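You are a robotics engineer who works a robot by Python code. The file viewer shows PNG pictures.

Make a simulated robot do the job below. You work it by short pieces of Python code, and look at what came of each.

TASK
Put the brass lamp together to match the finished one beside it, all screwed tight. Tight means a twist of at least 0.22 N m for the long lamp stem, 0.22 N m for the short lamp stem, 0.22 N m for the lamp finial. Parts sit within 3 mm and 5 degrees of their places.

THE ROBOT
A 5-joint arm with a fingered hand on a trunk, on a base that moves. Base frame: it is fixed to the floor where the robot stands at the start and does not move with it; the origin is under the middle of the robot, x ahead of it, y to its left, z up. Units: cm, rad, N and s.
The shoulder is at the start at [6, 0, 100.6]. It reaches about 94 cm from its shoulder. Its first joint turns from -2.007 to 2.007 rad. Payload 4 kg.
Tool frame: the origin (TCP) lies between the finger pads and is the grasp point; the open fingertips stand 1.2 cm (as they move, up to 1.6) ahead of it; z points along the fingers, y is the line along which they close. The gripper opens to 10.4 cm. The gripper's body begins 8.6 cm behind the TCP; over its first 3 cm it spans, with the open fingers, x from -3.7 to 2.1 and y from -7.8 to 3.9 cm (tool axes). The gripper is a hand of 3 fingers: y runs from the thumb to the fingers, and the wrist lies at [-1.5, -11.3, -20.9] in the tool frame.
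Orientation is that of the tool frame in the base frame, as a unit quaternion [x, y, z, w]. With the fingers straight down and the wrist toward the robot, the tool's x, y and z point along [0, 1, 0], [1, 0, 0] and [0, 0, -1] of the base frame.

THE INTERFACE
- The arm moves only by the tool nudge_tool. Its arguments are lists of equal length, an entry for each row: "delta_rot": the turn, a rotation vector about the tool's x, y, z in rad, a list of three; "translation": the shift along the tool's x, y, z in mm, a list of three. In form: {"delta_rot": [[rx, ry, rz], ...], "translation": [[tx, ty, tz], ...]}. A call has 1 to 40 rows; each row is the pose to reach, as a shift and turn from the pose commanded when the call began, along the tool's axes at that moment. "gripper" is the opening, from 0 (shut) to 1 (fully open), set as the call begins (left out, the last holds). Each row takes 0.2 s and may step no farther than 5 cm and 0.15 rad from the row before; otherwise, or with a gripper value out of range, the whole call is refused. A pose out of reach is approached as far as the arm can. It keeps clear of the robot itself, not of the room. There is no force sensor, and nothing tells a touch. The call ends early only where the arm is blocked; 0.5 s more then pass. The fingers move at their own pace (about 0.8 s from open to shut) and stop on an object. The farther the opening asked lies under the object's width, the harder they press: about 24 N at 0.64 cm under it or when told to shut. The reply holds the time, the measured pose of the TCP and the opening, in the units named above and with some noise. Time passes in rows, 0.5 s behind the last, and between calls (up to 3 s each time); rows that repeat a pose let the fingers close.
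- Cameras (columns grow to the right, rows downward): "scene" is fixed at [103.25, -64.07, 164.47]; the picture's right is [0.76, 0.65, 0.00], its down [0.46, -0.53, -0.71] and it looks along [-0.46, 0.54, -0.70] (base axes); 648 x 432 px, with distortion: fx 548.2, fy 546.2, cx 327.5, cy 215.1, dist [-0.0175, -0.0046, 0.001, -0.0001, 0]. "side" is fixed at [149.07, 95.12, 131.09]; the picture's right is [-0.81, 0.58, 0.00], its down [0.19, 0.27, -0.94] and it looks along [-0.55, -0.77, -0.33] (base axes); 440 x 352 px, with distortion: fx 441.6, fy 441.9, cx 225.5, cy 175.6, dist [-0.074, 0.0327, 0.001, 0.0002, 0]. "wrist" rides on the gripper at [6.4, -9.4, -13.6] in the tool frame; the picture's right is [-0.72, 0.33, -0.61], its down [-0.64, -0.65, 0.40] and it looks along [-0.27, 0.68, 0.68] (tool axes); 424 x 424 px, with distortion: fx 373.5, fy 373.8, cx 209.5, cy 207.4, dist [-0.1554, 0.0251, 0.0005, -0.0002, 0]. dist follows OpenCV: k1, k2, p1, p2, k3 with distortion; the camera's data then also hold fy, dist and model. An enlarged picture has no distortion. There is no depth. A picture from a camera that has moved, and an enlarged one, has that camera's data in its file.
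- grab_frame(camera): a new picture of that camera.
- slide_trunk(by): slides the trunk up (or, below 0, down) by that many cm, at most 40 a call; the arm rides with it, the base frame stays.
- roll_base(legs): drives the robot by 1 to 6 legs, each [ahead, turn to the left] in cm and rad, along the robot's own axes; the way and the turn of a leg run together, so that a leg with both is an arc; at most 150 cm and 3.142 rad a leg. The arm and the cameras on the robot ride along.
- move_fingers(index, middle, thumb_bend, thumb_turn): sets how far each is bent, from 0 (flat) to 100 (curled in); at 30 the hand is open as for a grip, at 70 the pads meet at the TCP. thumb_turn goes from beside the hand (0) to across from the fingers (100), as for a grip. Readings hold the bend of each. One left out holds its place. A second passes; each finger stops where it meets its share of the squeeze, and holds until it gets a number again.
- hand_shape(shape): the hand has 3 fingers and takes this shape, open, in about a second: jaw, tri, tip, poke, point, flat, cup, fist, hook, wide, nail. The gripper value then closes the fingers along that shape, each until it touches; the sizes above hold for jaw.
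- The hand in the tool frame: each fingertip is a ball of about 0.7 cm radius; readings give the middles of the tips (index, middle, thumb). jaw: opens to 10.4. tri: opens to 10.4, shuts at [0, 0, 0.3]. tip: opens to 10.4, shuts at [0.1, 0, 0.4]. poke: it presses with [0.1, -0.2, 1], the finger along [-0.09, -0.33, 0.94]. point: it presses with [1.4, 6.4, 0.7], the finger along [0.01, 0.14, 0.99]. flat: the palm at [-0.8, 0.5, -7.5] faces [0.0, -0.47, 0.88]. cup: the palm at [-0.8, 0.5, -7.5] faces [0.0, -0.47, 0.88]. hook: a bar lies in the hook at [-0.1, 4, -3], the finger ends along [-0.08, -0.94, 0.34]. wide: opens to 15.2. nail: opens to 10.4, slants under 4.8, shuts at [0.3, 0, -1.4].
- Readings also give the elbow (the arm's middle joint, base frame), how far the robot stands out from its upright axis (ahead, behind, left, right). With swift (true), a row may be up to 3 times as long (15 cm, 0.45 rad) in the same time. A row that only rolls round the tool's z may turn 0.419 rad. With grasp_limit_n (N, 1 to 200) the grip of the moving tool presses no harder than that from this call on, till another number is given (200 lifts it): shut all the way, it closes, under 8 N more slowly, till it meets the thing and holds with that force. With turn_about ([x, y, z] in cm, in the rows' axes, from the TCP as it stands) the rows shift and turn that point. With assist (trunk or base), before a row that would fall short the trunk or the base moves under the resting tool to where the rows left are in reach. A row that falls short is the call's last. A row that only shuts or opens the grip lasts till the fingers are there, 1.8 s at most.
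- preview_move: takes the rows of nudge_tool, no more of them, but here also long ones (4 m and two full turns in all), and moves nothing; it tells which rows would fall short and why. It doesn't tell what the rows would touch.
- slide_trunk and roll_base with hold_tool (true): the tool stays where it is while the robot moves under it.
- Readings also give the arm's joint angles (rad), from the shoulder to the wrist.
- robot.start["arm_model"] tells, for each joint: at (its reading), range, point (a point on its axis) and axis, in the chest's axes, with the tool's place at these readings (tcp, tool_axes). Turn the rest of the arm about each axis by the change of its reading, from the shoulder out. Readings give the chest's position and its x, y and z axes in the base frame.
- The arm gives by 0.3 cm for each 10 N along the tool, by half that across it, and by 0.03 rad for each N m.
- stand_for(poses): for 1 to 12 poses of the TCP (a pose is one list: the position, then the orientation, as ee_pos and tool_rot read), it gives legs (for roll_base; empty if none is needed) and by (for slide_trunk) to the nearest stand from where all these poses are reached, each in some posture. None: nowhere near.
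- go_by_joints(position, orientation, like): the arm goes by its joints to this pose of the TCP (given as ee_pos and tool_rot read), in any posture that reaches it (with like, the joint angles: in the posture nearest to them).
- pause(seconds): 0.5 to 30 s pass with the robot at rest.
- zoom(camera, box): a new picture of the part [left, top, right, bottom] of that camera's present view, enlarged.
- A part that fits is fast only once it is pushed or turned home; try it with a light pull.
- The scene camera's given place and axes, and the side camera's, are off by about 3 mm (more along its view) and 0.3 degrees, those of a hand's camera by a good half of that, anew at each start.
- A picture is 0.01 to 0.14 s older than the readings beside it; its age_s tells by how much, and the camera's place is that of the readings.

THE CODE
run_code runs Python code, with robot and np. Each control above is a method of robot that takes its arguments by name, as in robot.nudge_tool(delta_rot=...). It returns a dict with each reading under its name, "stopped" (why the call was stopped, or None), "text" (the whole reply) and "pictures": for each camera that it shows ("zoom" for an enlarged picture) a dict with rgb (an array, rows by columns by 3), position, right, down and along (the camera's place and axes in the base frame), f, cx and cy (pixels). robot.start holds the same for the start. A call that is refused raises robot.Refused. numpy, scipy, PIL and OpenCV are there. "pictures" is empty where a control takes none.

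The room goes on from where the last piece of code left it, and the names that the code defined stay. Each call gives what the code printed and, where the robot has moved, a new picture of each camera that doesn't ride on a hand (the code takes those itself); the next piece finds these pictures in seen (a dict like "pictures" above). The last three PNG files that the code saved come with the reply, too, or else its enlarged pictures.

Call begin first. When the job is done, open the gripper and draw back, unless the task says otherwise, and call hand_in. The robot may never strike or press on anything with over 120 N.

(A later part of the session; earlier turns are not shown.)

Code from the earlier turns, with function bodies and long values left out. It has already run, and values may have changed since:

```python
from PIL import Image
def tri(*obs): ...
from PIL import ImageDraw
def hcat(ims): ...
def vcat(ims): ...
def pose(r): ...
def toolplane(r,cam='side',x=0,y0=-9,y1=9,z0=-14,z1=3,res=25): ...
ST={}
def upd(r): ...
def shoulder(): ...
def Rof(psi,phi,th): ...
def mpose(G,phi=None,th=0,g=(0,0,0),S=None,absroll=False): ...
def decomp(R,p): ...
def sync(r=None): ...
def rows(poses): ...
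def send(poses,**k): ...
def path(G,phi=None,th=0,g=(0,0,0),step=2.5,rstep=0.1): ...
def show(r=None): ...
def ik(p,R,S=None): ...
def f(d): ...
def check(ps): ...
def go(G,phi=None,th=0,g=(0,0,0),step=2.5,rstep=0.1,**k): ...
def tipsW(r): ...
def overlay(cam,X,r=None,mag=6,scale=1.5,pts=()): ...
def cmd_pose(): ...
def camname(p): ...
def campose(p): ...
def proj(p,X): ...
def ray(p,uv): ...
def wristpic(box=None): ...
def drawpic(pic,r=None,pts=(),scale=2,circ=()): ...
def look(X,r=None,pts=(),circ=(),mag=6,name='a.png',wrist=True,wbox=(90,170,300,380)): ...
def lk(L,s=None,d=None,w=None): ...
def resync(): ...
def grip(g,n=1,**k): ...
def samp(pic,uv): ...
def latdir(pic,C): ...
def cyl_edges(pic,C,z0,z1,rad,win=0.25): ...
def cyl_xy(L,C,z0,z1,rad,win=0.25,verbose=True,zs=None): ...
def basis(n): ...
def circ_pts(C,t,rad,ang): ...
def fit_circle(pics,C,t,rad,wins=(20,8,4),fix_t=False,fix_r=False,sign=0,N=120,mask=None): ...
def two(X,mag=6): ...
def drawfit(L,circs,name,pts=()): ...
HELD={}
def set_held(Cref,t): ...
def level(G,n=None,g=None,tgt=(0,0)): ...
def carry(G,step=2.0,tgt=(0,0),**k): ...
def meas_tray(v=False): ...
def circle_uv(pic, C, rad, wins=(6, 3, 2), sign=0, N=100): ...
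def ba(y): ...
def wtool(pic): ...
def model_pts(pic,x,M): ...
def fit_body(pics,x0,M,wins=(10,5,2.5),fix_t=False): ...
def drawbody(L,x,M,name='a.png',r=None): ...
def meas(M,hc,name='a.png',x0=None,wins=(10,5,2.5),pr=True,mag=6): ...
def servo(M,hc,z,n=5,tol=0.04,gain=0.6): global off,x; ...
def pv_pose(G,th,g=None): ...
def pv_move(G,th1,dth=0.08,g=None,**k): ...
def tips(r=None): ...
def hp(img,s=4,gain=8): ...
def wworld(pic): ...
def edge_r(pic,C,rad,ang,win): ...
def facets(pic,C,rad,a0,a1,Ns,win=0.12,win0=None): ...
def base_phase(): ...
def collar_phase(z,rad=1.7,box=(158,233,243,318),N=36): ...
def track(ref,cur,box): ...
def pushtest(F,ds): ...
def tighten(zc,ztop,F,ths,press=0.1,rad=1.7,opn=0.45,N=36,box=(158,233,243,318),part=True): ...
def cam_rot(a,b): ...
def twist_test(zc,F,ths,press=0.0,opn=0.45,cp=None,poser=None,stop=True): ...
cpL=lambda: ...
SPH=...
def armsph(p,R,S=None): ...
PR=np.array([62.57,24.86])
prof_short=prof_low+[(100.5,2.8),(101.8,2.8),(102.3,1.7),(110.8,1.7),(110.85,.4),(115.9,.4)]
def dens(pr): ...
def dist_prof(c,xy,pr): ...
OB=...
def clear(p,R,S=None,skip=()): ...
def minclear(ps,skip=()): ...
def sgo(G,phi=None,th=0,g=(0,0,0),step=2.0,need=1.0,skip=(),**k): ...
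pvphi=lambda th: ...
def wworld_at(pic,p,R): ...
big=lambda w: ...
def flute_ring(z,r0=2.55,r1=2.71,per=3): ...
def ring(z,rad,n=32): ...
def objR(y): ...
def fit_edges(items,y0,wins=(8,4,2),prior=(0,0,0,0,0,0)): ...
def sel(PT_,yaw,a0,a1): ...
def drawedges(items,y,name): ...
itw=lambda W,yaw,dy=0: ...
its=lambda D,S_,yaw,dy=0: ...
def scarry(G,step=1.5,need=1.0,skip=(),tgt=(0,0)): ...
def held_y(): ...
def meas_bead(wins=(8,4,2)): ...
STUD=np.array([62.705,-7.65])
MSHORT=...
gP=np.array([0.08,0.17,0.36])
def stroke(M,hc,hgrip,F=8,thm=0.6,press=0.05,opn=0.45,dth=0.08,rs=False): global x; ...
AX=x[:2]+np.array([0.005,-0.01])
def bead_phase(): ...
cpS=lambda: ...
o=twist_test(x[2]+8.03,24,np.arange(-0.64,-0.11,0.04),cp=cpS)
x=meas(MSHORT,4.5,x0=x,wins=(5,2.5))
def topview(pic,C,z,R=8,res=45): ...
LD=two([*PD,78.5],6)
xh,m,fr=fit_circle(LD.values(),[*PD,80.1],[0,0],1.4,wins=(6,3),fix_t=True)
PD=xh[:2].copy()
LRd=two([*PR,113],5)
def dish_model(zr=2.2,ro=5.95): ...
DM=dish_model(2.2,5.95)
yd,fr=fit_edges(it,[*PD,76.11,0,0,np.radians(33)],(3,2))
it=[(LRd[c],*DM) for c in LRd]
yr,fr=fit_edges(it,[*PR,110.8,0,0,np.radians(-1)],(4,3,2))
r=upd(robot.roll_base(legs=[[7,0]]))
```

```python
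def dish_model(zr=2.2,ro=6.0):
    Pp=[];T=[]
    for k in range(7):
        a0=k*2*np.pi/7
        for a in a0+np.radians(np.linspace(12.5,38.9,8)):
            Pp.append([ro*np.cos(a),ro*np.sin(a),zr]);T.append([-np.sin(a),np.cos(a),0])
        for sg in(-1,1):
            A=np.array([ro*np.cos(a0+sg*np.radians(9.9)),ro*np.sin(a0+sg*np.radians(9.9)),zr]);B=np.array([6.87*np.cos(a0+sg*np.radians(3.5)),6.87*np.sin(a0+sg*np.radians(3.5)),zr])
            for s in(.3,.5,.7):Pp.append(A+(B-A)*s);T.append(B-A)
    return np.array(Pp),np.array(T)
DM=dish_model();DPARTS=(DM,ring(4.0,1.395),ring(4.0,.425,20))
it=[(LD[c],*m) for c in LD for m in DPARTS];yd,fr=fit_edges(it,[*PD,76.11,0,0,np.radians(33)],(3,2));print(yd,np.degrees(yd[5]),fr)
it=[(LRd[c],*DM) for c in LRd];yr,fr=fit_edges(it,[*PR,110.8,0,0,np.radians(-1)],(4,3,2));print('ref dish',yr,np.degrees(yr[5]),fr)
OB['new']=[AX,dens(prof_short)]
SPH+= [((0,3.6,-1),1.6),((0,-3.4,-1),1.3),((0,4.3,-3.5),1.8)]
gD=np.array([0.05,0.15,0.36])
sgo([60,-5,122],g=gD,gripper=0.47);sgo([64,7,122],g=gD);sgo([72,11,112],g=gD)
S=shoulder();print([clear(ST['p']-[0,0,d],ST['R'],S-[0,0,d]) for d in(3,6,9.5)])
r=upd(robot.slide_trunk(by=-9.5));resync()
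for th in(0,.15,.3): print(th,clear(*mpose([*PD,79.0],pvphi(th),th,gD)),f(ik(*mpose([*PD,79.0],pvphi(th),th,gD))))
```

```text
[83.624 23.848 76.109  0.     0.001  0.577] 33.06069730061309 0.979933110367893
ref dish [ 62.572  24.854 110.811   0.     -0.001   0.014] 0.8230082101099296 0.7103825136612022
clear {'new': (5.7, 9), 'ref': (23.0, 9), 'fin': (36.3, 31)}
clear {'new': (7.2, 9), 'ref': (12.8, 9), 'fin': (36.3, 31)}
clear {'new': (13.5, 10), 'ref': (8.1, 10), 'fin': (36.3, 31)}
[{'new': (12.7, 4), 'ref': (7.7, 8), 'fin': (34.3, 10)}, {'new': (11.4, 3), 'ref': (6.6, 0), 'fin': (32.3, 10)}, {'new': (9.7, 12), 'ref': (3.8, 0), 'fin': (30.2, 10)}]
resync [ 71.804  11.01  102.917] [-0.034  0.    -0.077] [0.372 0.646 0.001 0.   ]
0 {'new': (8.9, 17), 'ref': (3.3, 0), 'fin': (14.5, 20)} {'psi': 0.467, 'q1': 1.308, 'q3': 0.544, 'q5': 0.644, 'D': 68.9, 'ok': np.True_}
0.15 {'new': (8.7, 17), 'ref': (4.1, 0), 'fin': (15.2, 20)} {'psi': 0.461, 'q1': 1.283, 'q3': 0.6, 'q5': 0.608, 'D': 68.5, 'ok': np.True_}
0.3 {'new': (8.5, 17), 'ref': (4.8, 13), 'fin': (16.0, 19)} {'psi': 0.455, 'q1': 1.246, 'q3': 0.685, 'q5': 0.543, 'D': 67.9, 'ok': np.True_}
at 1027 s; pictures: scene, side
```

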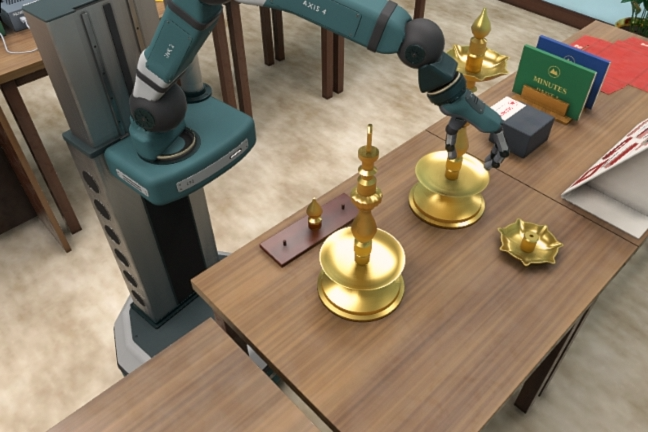

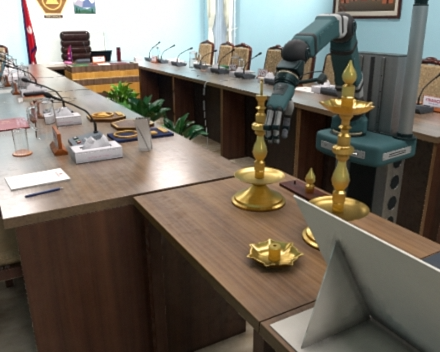

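```python
TH=0.3
sgo([74,9,96],pvphi(TH),TH,gD,step=1.2,need=2.5);sgo([77,11,85],pvphi(TH),TH,gD,step=1.2,need=2.5);r=sgo([*PD,83.3],pvphi(TH),TH,gD,step=1.0,need=2.5);resync();r=sgo([*PD,83.0],pvphi(TH),TH,gD,need=2.5);show()
L=look([*PD,80.5],r,[[*PD,80.11]],wbox=(50,180,290,420))
it=[(L[c],*m) for c in('scene','side') for m in DPARTS];y,fr=fit_edges(it,yd,(4,2));print(y,fr)
```

```text
clear {'new': (4.5, 12), 'ref': (2.5, 0), 'fin': (28.0, 10)}
clear {'new': (3.5, 13), 'ref': (3.2, 0), 'fin': (22.6, 14)}
clear {'new': (4.0, 14), 'ref': (2.6, 0), 'fin': (18.3, 19)}
resync [83.509 23.694 83.647] [-0.179 -0.044  0.113] [0.454 0.668 0.3   0.   ]
clear {'new': (9.3, 17), 'ref': (4.2, 0), 'fin': (18.2, 19)}
t 1034.8 ee [83.48 23.61 83.3 ] err [-0.024 -0.094 -0.045] roterr [ 0.     0.006 -0.002] toolz [-0.045  0.179 -0.983] open 4.91 tips [[0.86, 3.13, 0.41], [-0.93, 3.18, 0.37], [0.02, -3.23, 0.37]] q [-0.442, 1.185, 0.0, 0.689, 0.0, 0.604, 0.302] chest [6.58, -13.8, 101.32]
[83.618 23.843 76.108  0.     0.001  0.577] 0.9513888888888888
at 1035 s; pictures: scene, side, a.png, w.png
```

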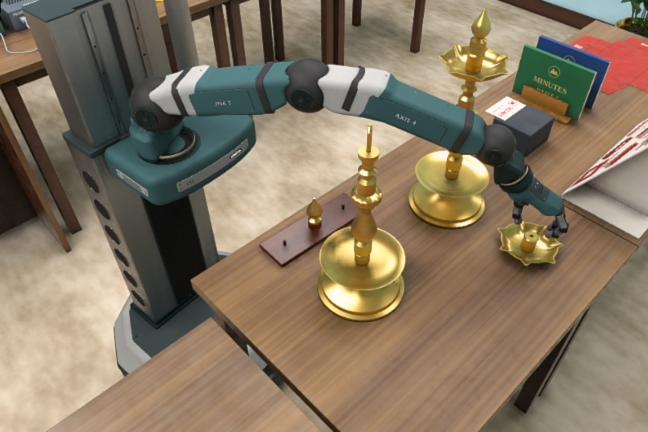

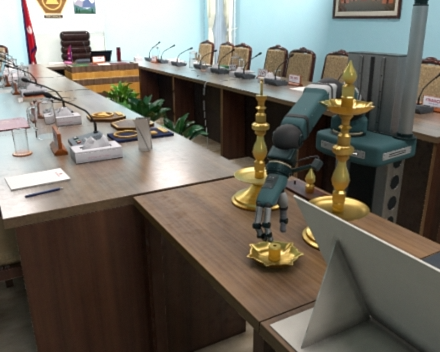

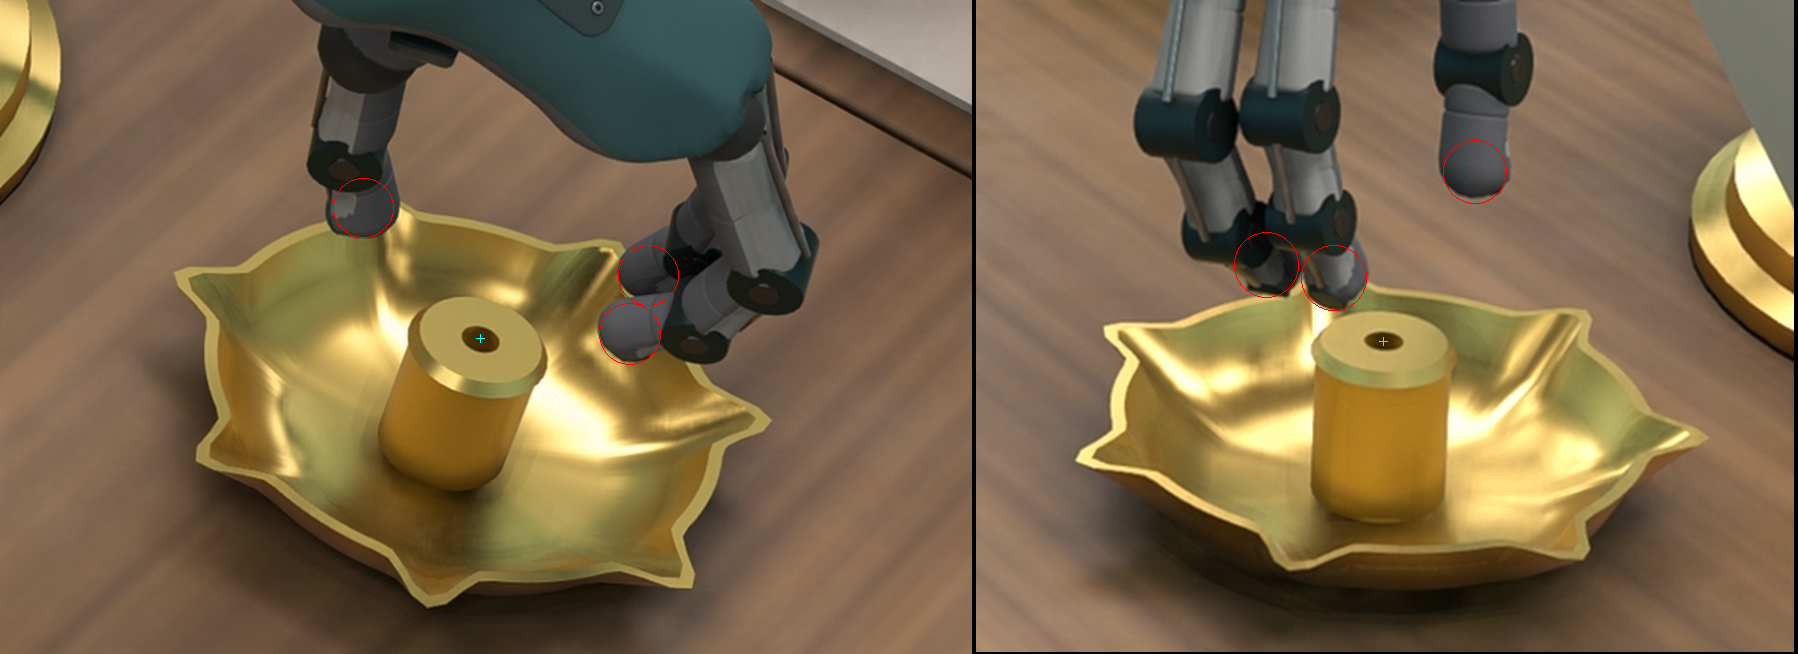

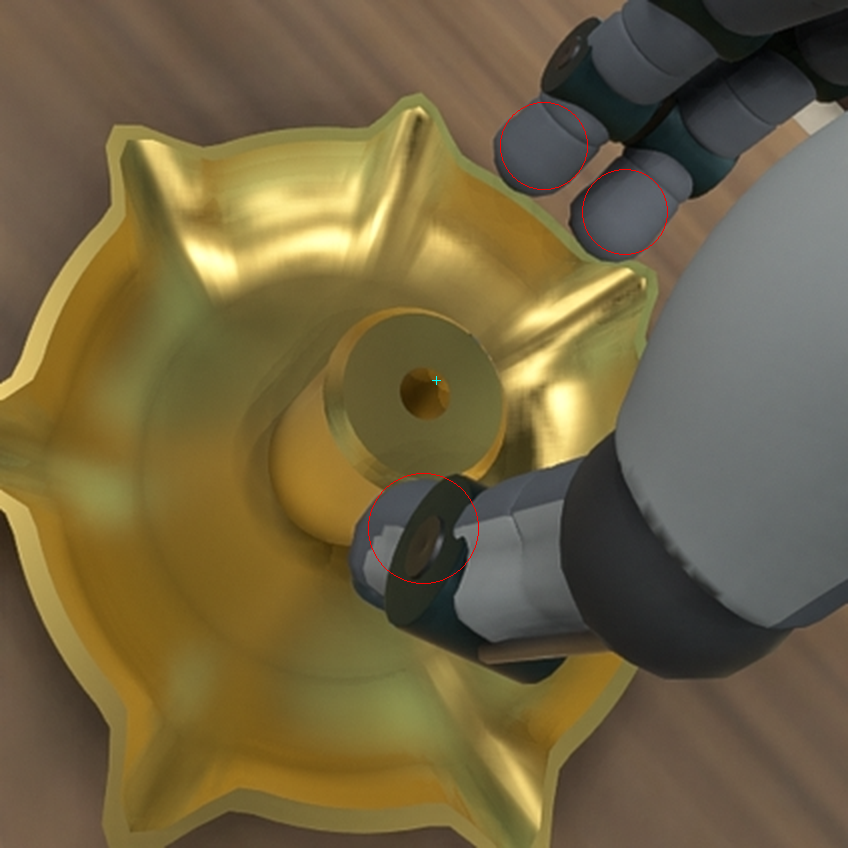

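```python
gD=np.array([0.08,0.15,0.36])
def fit_dish(y0,wins=(6,3,2),name='a.png',mag=6):
    L=two(np.array(y0[:3])+[0,0,2.5],mag);it=[(L[c],*m) for c in L for m in DPARTS];y,fr=fit_edges(it,y0,wins)
    if name:drawedges(it,y,name)
    print('dish',y[:3],'off',y[:2]-STUD,'tilt',y[3:5],'yaw %.1f'%np.degrees(y[5]),round(fr,2));return y,fr
for z in(81,79.7,78.9):
    r=sgo([*PD,z],pvphi(TH),TH,gD,step=0.5,need=2.5);y,fr=fit_dish(yd)
    assert np.linalg.norm(y[:3]-yd[:3])<0.1 and fr>0.6
r=grip(0.34,3,grasp_limit_n=4);r=grip(0,4,grasp_limit_n=4);r=grip(0,2,grasp_limit_n=16);show();y,fr=fit_dish(yd)
r=sgo([*PD,81.5],pvphi(TH),TH,gD,step=0.4,need=2.5);show();y[2]+=2.6;y,fr=fit_dish(y,(12,6,3,2))
```

```text
clear {'new': (8.9, 17), 'ref': (4.3, 0), 'fin': (17.1, 19)}
dish [83.623 23.854 76.103] off [20.918 31.504] tilt [0.    0.001] yaw 33.1 0.92
clear {'new': (8.6, 17), 'ref': (4.8, 13), 'fin': (16.4, 19)}
dish [83.623 23.855 76.103] off [20.918 31.505] tilt [0.    0.001] yaw 33.1 0.91
clear {'new': (8.5, 17), 'ref': (4.8, 13), 'fin': (16.0, 19)}
dish [83.622 23.854 76.103] off [20.917 31.504] tilt [0.    0.001] yaw 33.1 0.89
t 1041.8 ee [83.38 23.6  79.18] err [-0.13  -0.075 -0.059] roterr [ 0.002  0.005 -0.001] toolz [-0.044  0.181 -0.983] open 2.35 tips [[0.79, 2.04, 0.45], [-0.81, 1.77, 0.4], [0.02, -1.81, 0.24]] q [-0.44, 1.246, 0.0, 0.686, 0.0, 0.545, 0.302] chest [6.59, -13.79, 101.32]
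dish [83.588 23.848 76.103] off [20.883 31.498] tilt [0.    0.001] yaw 33.2 0.88
clear {'new': (8.6, 17), 'ref': (4.6, 0), 'fin': (16.2, 19)}
t 1043.6 ee [83.49 23.68 81.78] err [-0.02   0.005 -0.059] roterr [ 0.     0.006 -0.002] toolz [-0.045  0.179 -0.983] open 2.21 tips [[0.89, 1.88, 0.39], [-0.86, 1.58, 0.44], [-0.01, -1.77, 0.19]] q [-0.442, 1.208, 0.0, 0.688, 0.0, 0.581, 0.302] chest [6.62, -13.78, 101.32]
dish [83.478 24.067 78.537] off [20.773 31.717] tilt [ 0.03  -0.038] yaw 35.7 0.89
at 1044 s; pictures: scene, side, a.png
```

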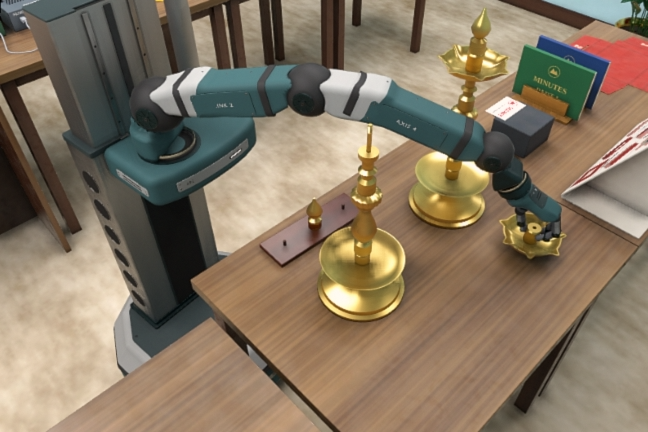

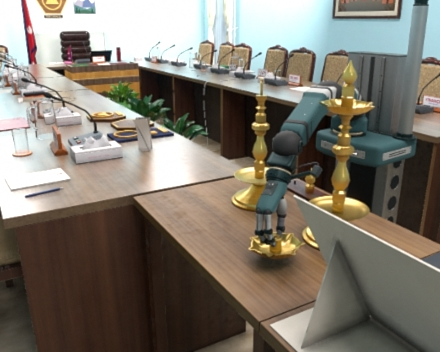

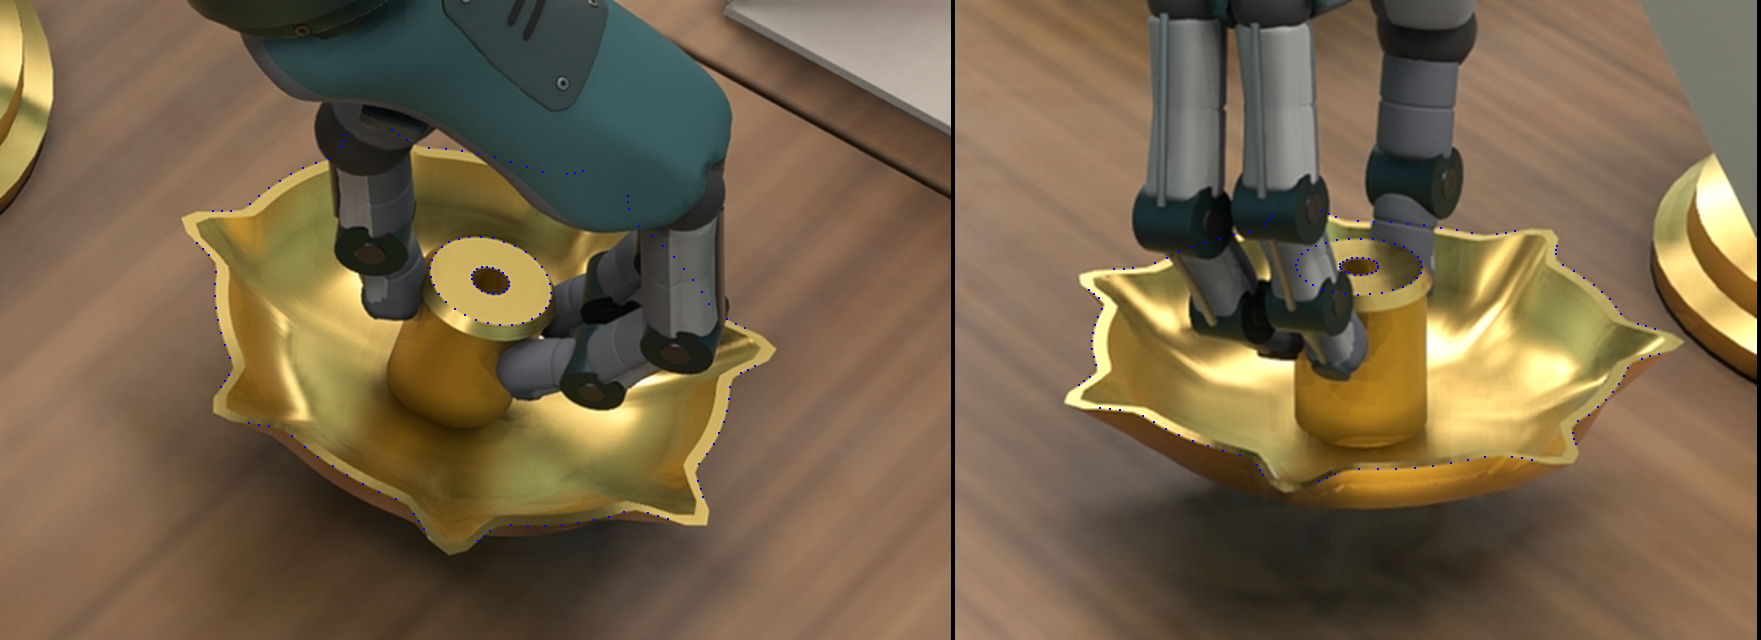

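```python
set_held(y[:3],y[3:5]);HELD['Ro']=ST['R'].T@objR(y)
NS=len(SPH)
for a in np.radians(np.arange(0,360,30)): SPH.append((tuple(HELD['g']+HELD['Ro']@np.array([5.6*np.cos(a),5.6*np.sin(a),1.5])),1.7))
print(level([*PD,80]))
scarry([*PD,80],need=2.5,step=1);scarry([78,11.5,82],need=2.5,step=1.0);scarry([74,8.5,93],need=2.2,step=1.2);scarry([73,8,106],need=2.2,step=1.2)
S=shoulder();print([clear(ST['p']+[0,0,d],ST['R'],S+[0,0,d]) for d in(4,8,12)])
r=upd(robot.slide_trunk(by=12));resync();y,fr=fit_dish(held_y(),(12,6,3,2))
```

```text
[0.679 0.225]
clear {'new': (9.2, 29), 'ref': (3.8, 0), 'fin': (17.9, 31)}
clear {'new': (3.7, 26), 'ref': (2.6, 0), 'fin': (19.3, 31)}
clear {'new': (3.5, 25), 'ref': (3.7, 0), 'fin': (23.4, 26)}
clear {'new': (4.4, 24), 'ref': (3.6, 0), 'fin': (24.8, 18)}
[{'new': (9.8, 19), 'ref': (5.7, 15), 'fin': (33.2, 18)}, {'new': (10.7, 19), 'ref': (5.9, 15), 'fin': (35.5, 43)}, {'new': (11.6, 19), 'ref': (7.8, 15), 'fin': (37.9, 43)}]
resync [ 72.94    7.655 121.222] [-0.03  -0.045  0.158] [ 0.308  0.68   0.226 -0.001]
dish [ 73.062   8.005 117.921] off [10.357 15.655] tilt [ 0.    -0.032] yaw 33.6 0.67
at 1055 s; pictures: scene, side, a.png
```

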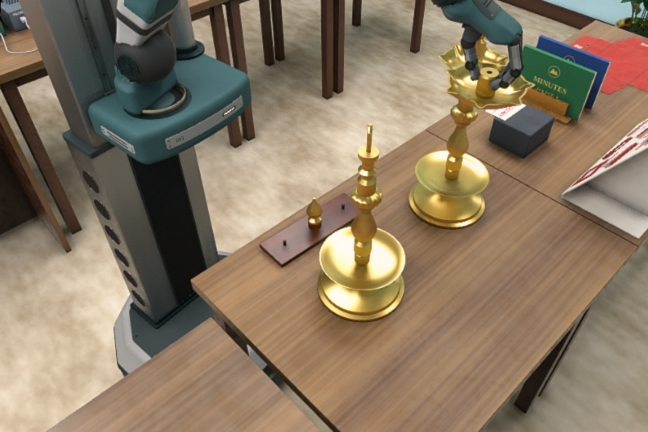

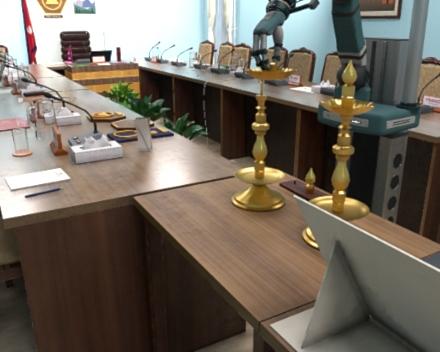

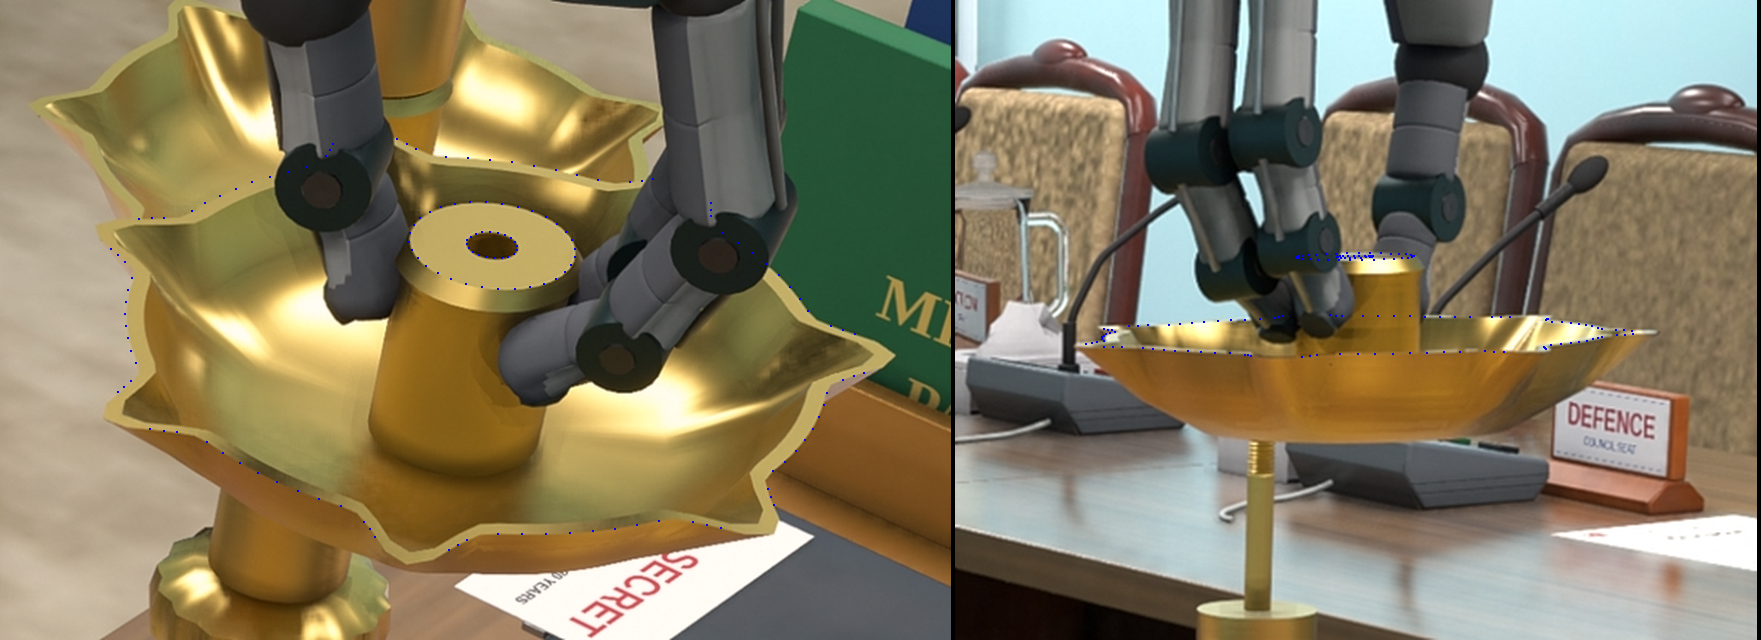

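```python
r=grip(0,2,grasp_limit_n=22);show()
x=meas(MSHORT,6.5,x0=x,wins=(5,2.5),name=None)
Ls=two([*AX,113]);s1_=cyl_xy(Ls,x[:2],111.6,114.2,.385,.15,zs=(112.3,114.2));s2_=cyl_xy(Ls,x[:2],114.5,115.3,.385,.15,zs=(114.6,115.5))
xc,m,fr=fit_circle(Ls.values(),[*x[:2],x[2]+8.42],[0,0],1.69,wins=(6,3),fix_t=True);print(xc,fr)
STUD=(s1_+s2_+xc[:2])/3;print(STUD)
y,fr=fit_dish(held_y(),(12,6,3,2));set_held(y[:3],y[3:5]);HELD['Ro']=ST['R'].T@objR(y)
scarry([*STUD,118],need=0.5,skip=('new',),step=1.2);y,fr=fit_dish(held_y(),(12,6,3,2));set_held(y[:3],y[3:5]);HELD['Ro']=ST['R'].T@objR(y)
r=carry([*STUD,116.6],step=0.4);show();y,fr=fit_dish(held_y(),(10,6,3,2))
```

```text
t 1056.0 ee [ 72.92   7.61 121.38] err [-0.02  -0.045  0.158] roterr [-0.006  0.     0.003] toolz [ 0.002  0.136 -0.991] open 2.07 tips [[0.91, 1.71, 0.31], [-0.75, 1.58, 0.35], [0.12, -1.72, 0.18]] q [-0.291, 0.375, 0.0, 1.347, 0.0, 0.742, 0.218] chest [6.74, -13.93, 112.87]
bottom [ 62.685  -7.634 102.283] off [-0.02   0.016] tilt [ 0.001 -0.002] exp [ 62.687  -7.636 102.283] 0.91
cyl [62.698 -7.65 ] [(0.002, 0.386, [32.5, 32.0]), (-0.021, 0.379, [14.899999618530273, 14.699999809265137])]
cyl [62.688 -7.572] [(0.038, 0.35, [31.299999237060547, 23.899999618530273]), (0.038, 0.3, [7.800000190734863, 9.100000381469727])]
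[ 62.735  -7.703 110.727  -0.      0.      1.692] 0.9422222222222222
[62.707 -7.642]
dish [ 73.051   8.019 117.916] off [10.344 15.66 ] tilt [ 0.003 -0.026] yaw 33.9 0.55
clear {'ref': (8.2, 15), 'fin': (34.1, 17)}
dish [ 62.831  -7.66  117.932] off [ 0.124 -0.018] tilt [ 0.002 -0.011] yaw 19.7 0.58
t 1060.9 ee [ 62.45  -7.88 119.98] err [ 0.044 -0.04  -0.004] roterr [-0.001 -0.002 -0.002] toolz [ 0.031  0.101 -0.994] open 2.04 tips [[0.81, 1.92, 0.4], [-0.89, 1.54, 0.34], [-0.04, -1.66, 0.18]] q [-0.063, -0.03, 0.0, 1.892, 0.0, 0.6, 0.166] chest [6.74, -13.93, 112.87]
dish [ 62.692  -7.565 116.601] off [-0.015  0.077] tilt [-0.003 -0.003] yaw 20.6 0.61
at 1061 s; pictures: scene, side, a.png
```

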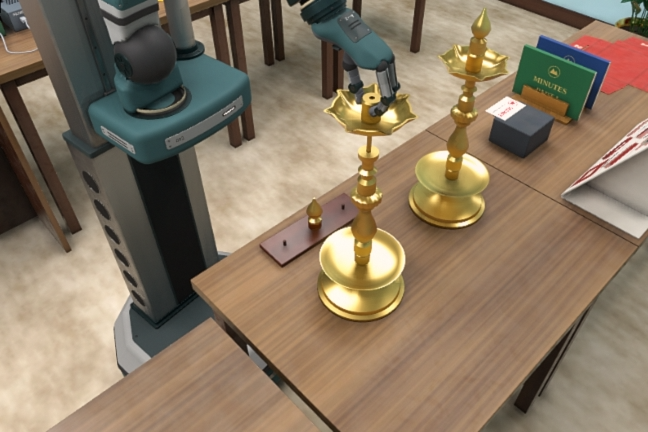

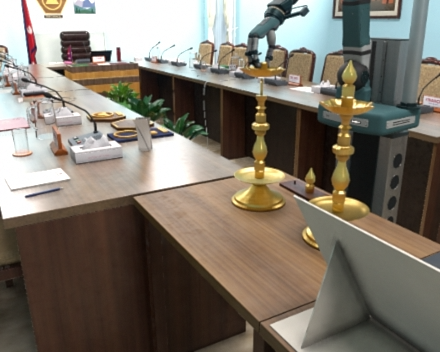

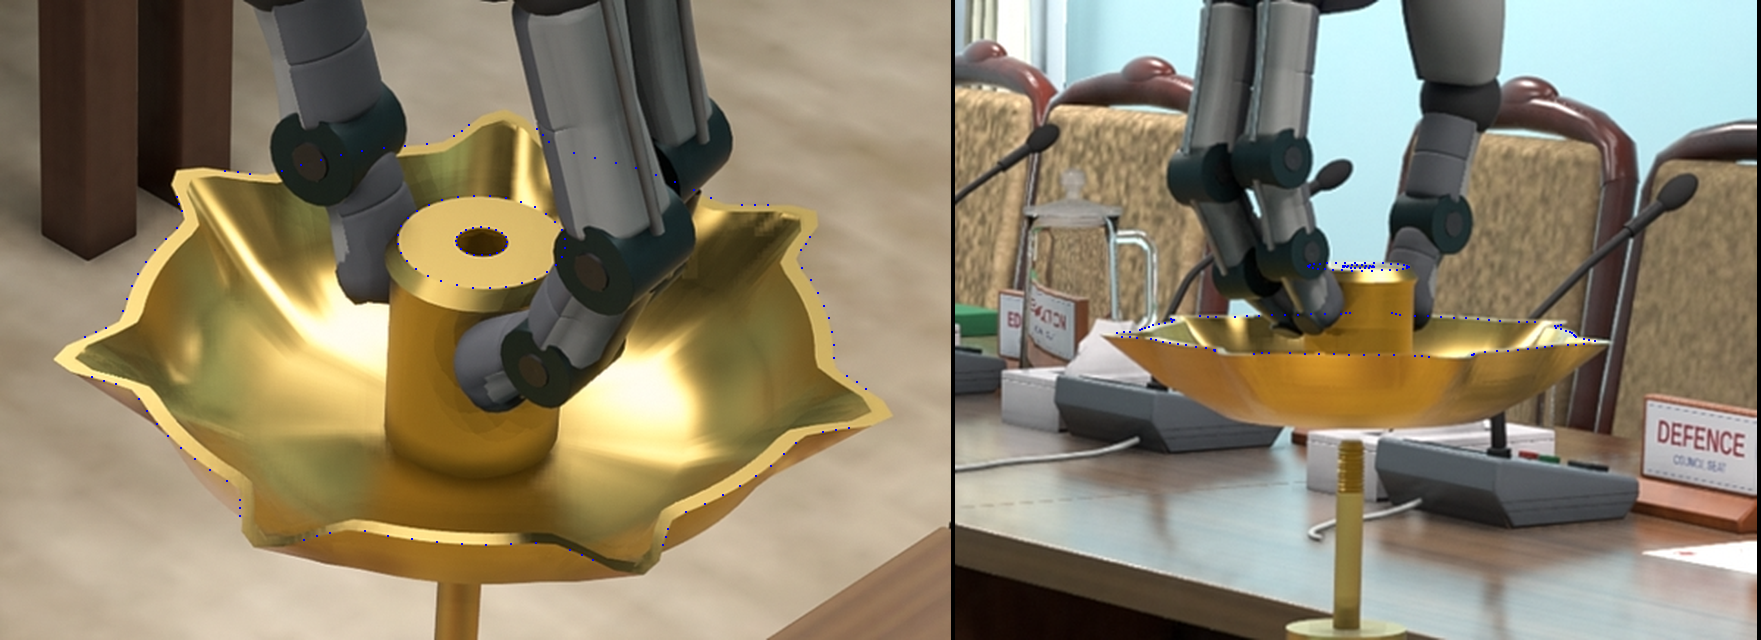

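```python
import inspect
show()
print(y,STUD,AX)
print(MSHORT)
```

```text
t 1060.9 ee [ 62.45  -7.88 119.98] err [ 0.044 -0.04  -0.004] roterr [-0.001 -0.002 -0.002] toolz [ 0.031  0.101 -0.994] open 2.04 tips [[0.81, 1.92, 0.4], [-0.89, 1.54, 0.34], [-0.04, -1.66, 0.18]] q [-0.063, -0.03, 0.0, 1.892, 0.0, 0.6, 0.166] chest [6.74, -13.93, 112.87]
[ 62.692  -7.565 116.601  -0.003  -0.003   0.359] [62.707 -7.642] [62.696 -7.647]
{'cones': [(0, 1.59, 2.5, 1.59), (0, 1.59, 2.5, 1.59), (3.2, 0.99, 4.0, 0.99), (5.2, 0.99, 6.3, 0.99), (8.9, 0.385, 12.0, 0.385)], 'circles': [(0, 1.59, 'front'), (2.52, 1.59, 'front'), (4.6, 1.59, 'front'), (8.42, 1.69, 'front')]}
at 1061 s; pictures: none, as the robot has not moved
```

```python
off=np.zeros(2)
for i in range(5):
    off-=0.6*(y[:2]-STUD); carry([*(STUD+off),116.2],step=0.15); y,fr=fit_dish(held_y())
    if np.linalg.norm(y[:2]-STUD)<0.04: break
print(off); show()
```

```text
dish [ 62.695  -7.647 116.319] off [-0.012 -0.006] tilt [-0.002 -0.001] yaw 20.6 0.6
[ 0.009 -0.046]
t 1061.9 ee [ 62.39  -7.86 119.62] err [-0.025  0.026  0.036] roterr [-0.001 -0.002 -0.001] toolz [ 0.031  0.101 -0.994] open 2.04 tips [[0.81, 1.92, 0.4], [-0.89, 1.54, 0.34], [-0.04, -1.66, 0.18]] q [-0.061, -0.028, 0.0, 1.899, 0.0, 0.593, 0.166] chest [6.73, -13.94, 112.87]
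at 1062 s; pictures: scene, side, a.png
```

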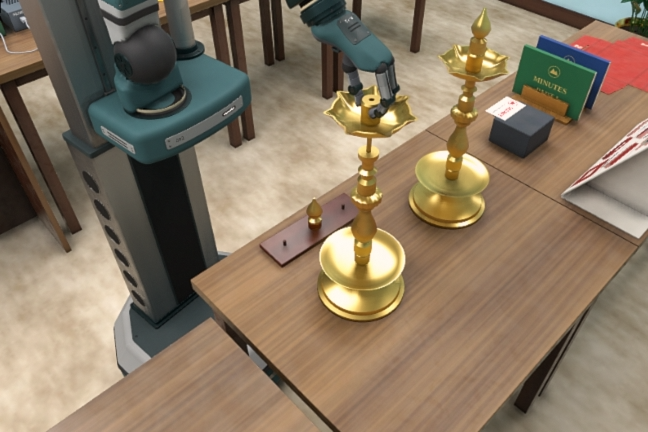

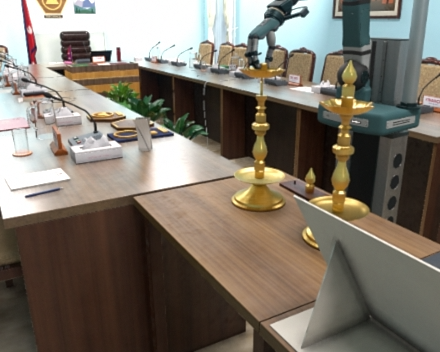

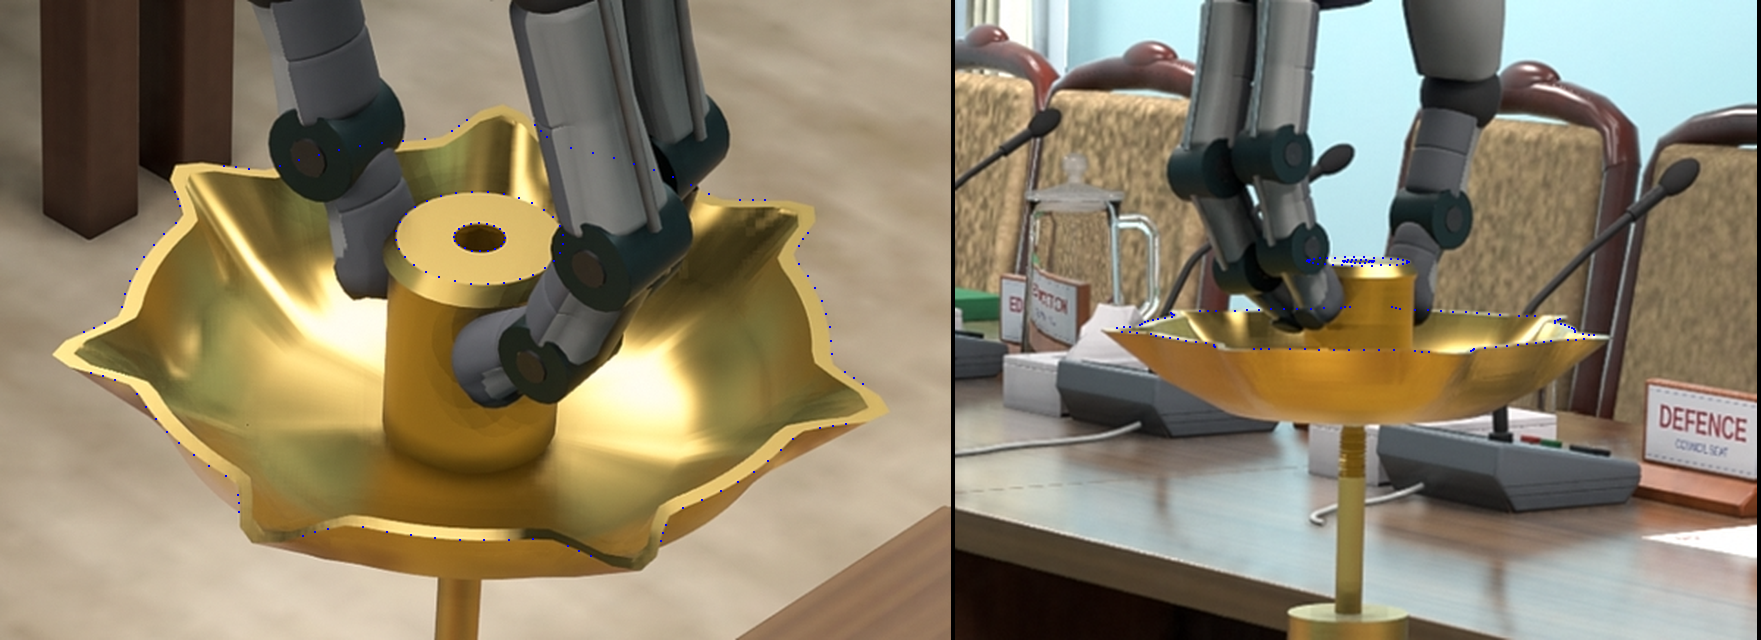

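```python
for z in np.arange(116.0,114.7,-0.2):
    off-=0.4*(y[:2]-STUD); r=carry([*(STUD+off),z],step=0.15); y,fr=fit_dish(held_y())
    print('   z cmd %.2f'%z,'lag %.2f'%(y[2]-z),r['stopped'],tips(r))
    if y[2]-z>0.33: print('not following');break
```

```text
dish [ 62.679  -7.704 116.095] off [-0.028 -0.062] tilt [-0.001 -0.   ] yaw 20.6 0.67
   z cmd 116.00 lag 0.10 None [[0.81, 1.92, 0.4], [-0.89, 1.54, 0.34], [-0.04, -1.66, 0.18]]
dish [ 62.692  -7.607 115.89 ] off [-0.015  0.034] tilt [-0.002 -0.002] yaw 20.7 0.62
   z cmd 115.80 lag 0.09 None [[0.81, 1.92, 0.4], [-0.89, 1.54, 0.34], [-0.04, -1.66, 0.18]]
dish [ 62.71   -7.609 115.669] off [0.003 0.033] tilt [-0.005  0.011] yaw 22.5 0.67
   z cmd 115.60 lag 0.07 None [[0.81, 1.92, 0.4], [-0.92, 1.64, 0.33], [-0.17, -1.63, 0.15]]
dish [ 62.729  -7.642 115.461] off [ 0.022 -0.   ] tilt [-0.006 -0.002] yaw 19.9 0.55
   z cmd 115.40 lag 0.06 None [[0.81, 1.92, 0.4], [-0.92, 1.64, 0.33], [-0.17, -1.63, 0.15]]
dish [ 62.672  -7.637 115.243] off [-0.035  0.005] tilt [-0.009  0.   ] yaw 22.4 0.66
   z cmd 115.20 lag 0.04 None [[0.81, 1.92, 0.4], [-0.92, 1.64, 0.33], [-0.17, -1.63, 0.15]]
dish [ 62.718  -7.606 115.087] off [0.011 0.036] tilt [-0.009 -0.001] yaw 21.7 0.67
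   z cmd 115.00 lag 0.09 None [[0.81, 1.92, 0.4], [-0.85, 1.46, 0.45], [-0.15, -1.78, 0.29]]
dish [ 62.699  -7.654 114.884] off [-0.008 -0.012] tilt [-0.014  0.005] yaw 21.7 0.64
   z cmd 114.80 lag 0.08 None [[0.81, 1.92, 0.4], [-0.9, 1.52, 0.4], [-0.15, -1.78, 0.29]]
at 1067 s; pictures: scene, side, a.png
```

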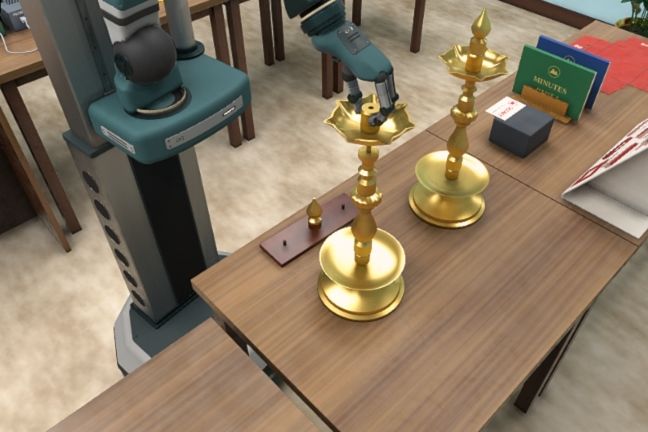

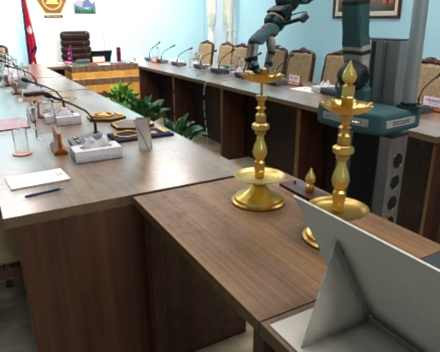

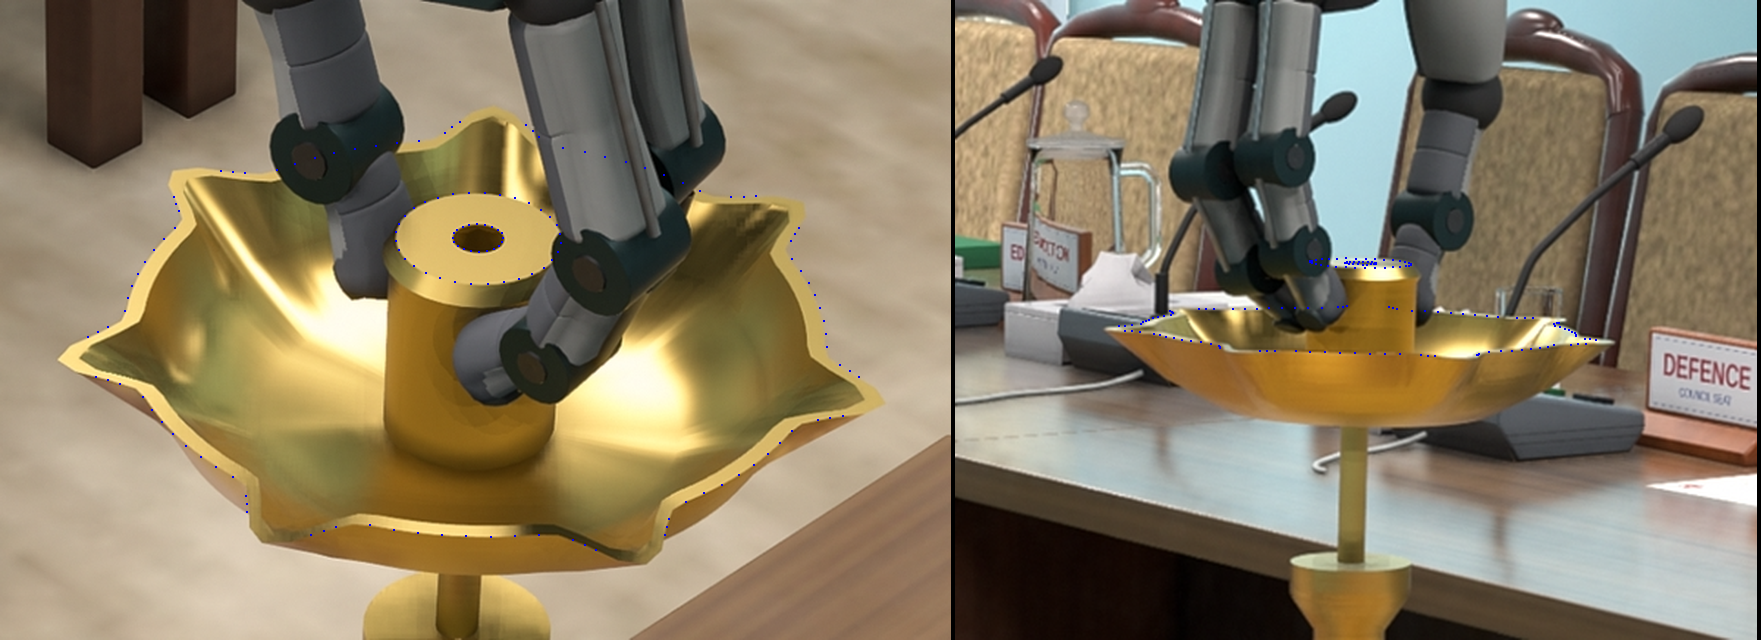

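```python
for z in list(np.arange(114.4,111.1,-0.4))+[110.95,110.75,110.62]:
    off-=0.25*(y[:2]-STUD); r=carry([*(STUD+off),z],step=0.2); y,fr=fit_dish(held_y())
    print('   z cmd %.2f'%z,'lag %.2f'%(y[2]-z),r['stopped'],tips(r))
    if y[2]-z>0.33: print('not following');break
print(base_phase()[1]);show()
```

```text
dish [ 62.696  -7.643 114.427] off [-0.011 -0.001] tilt [-0.009  0.   ] yaw 19.4 0.53
   z cmd 114.40 lag 0.03 None [[0.81, 1.92, 0.4], [-0.9, 1.52, 0.4], [-0.15, -1.78, 0.29]]
dish [ 62.712  -7.688 113.962] off [ 0.005 -0.046] tilt [-0.01   0.003] yaw 21.8 0.68
   z cmd 114.00 lag -0.04 None [[0.81, 1.92, 0.4], [-0.89, 1.48, 0.41], [-0.15, -1.78, 0.29]]
dish [ 62.712  -7.622 113.659] off [0.005 0.02 ] tilt [-0.009  0.006] yaw 19.7 0.54
   z cmd 113.60 lag 0.06 None [[0.81, 1.92, 0.4], [-0.9, 1.63, 0.29], [-0.15, -1.78, 0.29]]
dish [ 62.741  -7.661 113.339] off [ 0.034 -0.019] tilt [-0.008  0.01 ] yaw 20.6 0.65
   z cmd 113.20 lag 0.14 None [[0.81, 1.92, 0.4], [-0.9, 1.49, 0.37], [-0.03, -1.66, 0.23]]
dish [ 62.736  -7.643 112.882] off [ 0.029 -0.001] tilt [-0.008  0.006] yaw 20.1 0.64
   z cmd 112.80 lag 0.08 None [[0.81, 1.92, 0.4], [-0.9, 1.49, 0.37], [-0.03, -1.66, 0.23]]
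dish [ 62.7    -7.611 112.506] off [-0.007  0.031] tilt [-0.002 -0.001] yaw 22.6 0.63
   z cmd 112.40 lag 0.11 None [[0.85, 1.88, 0.32], [-0.81, 1.56, 0.42], [-0.02, -1.67, 0.19]]
dish [ 62.701  -7.614 112.101] off [-0.006  0.027] tilt [ 0.001 -0.003] yaw 20.4 0.53
   z cmd 112.00 lag 0.10 None [[0.85, 1.88, 0.32], [-0.81, 1.56, 0.42], [-0.02, -1.67, 0.19]]
dish [ 62.684  -7.641 111.725] off [-0.023  0.001] tilt [0.004 0.   ] yaw 20.0 0.52
   z cmd 111.60 lag 0.13 None [[0.85, 1.88, 0.32], [-0.81, 1.56, 0.42], [-0.02, -1.67, 0.19]]
dish [ 62.7    -7.587 111.318] off [-0.007  0.055] tilt [-0.001 -0.001] yaw 21.5 0.54
   z cmd 111.20 lag 0.12 None [[0.79, 1.89, 0.28], [-0.81, 1.56, 0.42], [-0.02, -1.67, 0.19]]
dish [ 62.75   -7.6   111.051] off [0.043 0.042] tilt [-0.001 -0.001] yaw 21.2 0.58
   z cmd 110.95 lag 0.10 None [[0.79, 1.89, 0.28], [-0.94, 1.54, 0.37], [-0.02, -1.67, 0.19]]
dish [ 62.703  -7.589 110.89 ] off [-0.004  0.053] tilt [ 0.001 -0.001] yaw 21.1 0.58
   z cmd 110.75 lag 0.14 None [[0.79, 1.89, 0.28], [-0.86, 1.65, 0.44], [-0.02, -1.67, 0.19]]
dish [ 62.72   -7.592 110.684] off [0.013 0.05 ] tilt [-0.001 -0.001] yaw 20.5 0.54
   z cmd 110.62 lag 0.06 None [[0.79, 1.89, 0.28], [-0.89, 1.59, 0.39], [0.17, -1.68, 0.19]]
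-0.56
t 1077.1 ee [ 62.49  -8.07 114.  ] err [ 0.067 -0.131 -0.004] roterr [ 0.    -0.     0.001] toolz [ 0.03   0.102 -0.994] open 2.1 tips [[0.79, 1.89, 0.28], [-0.89, 1.59, 0.39], [0.17, -1.68, 0.19]] q [-0.059, 0.019, 0.0, 2.012, 0.0, 0.433, 0.164] chest [6.58, -13.87, 112.96]
at 1077 s; pictures: scene, side, a.png
```

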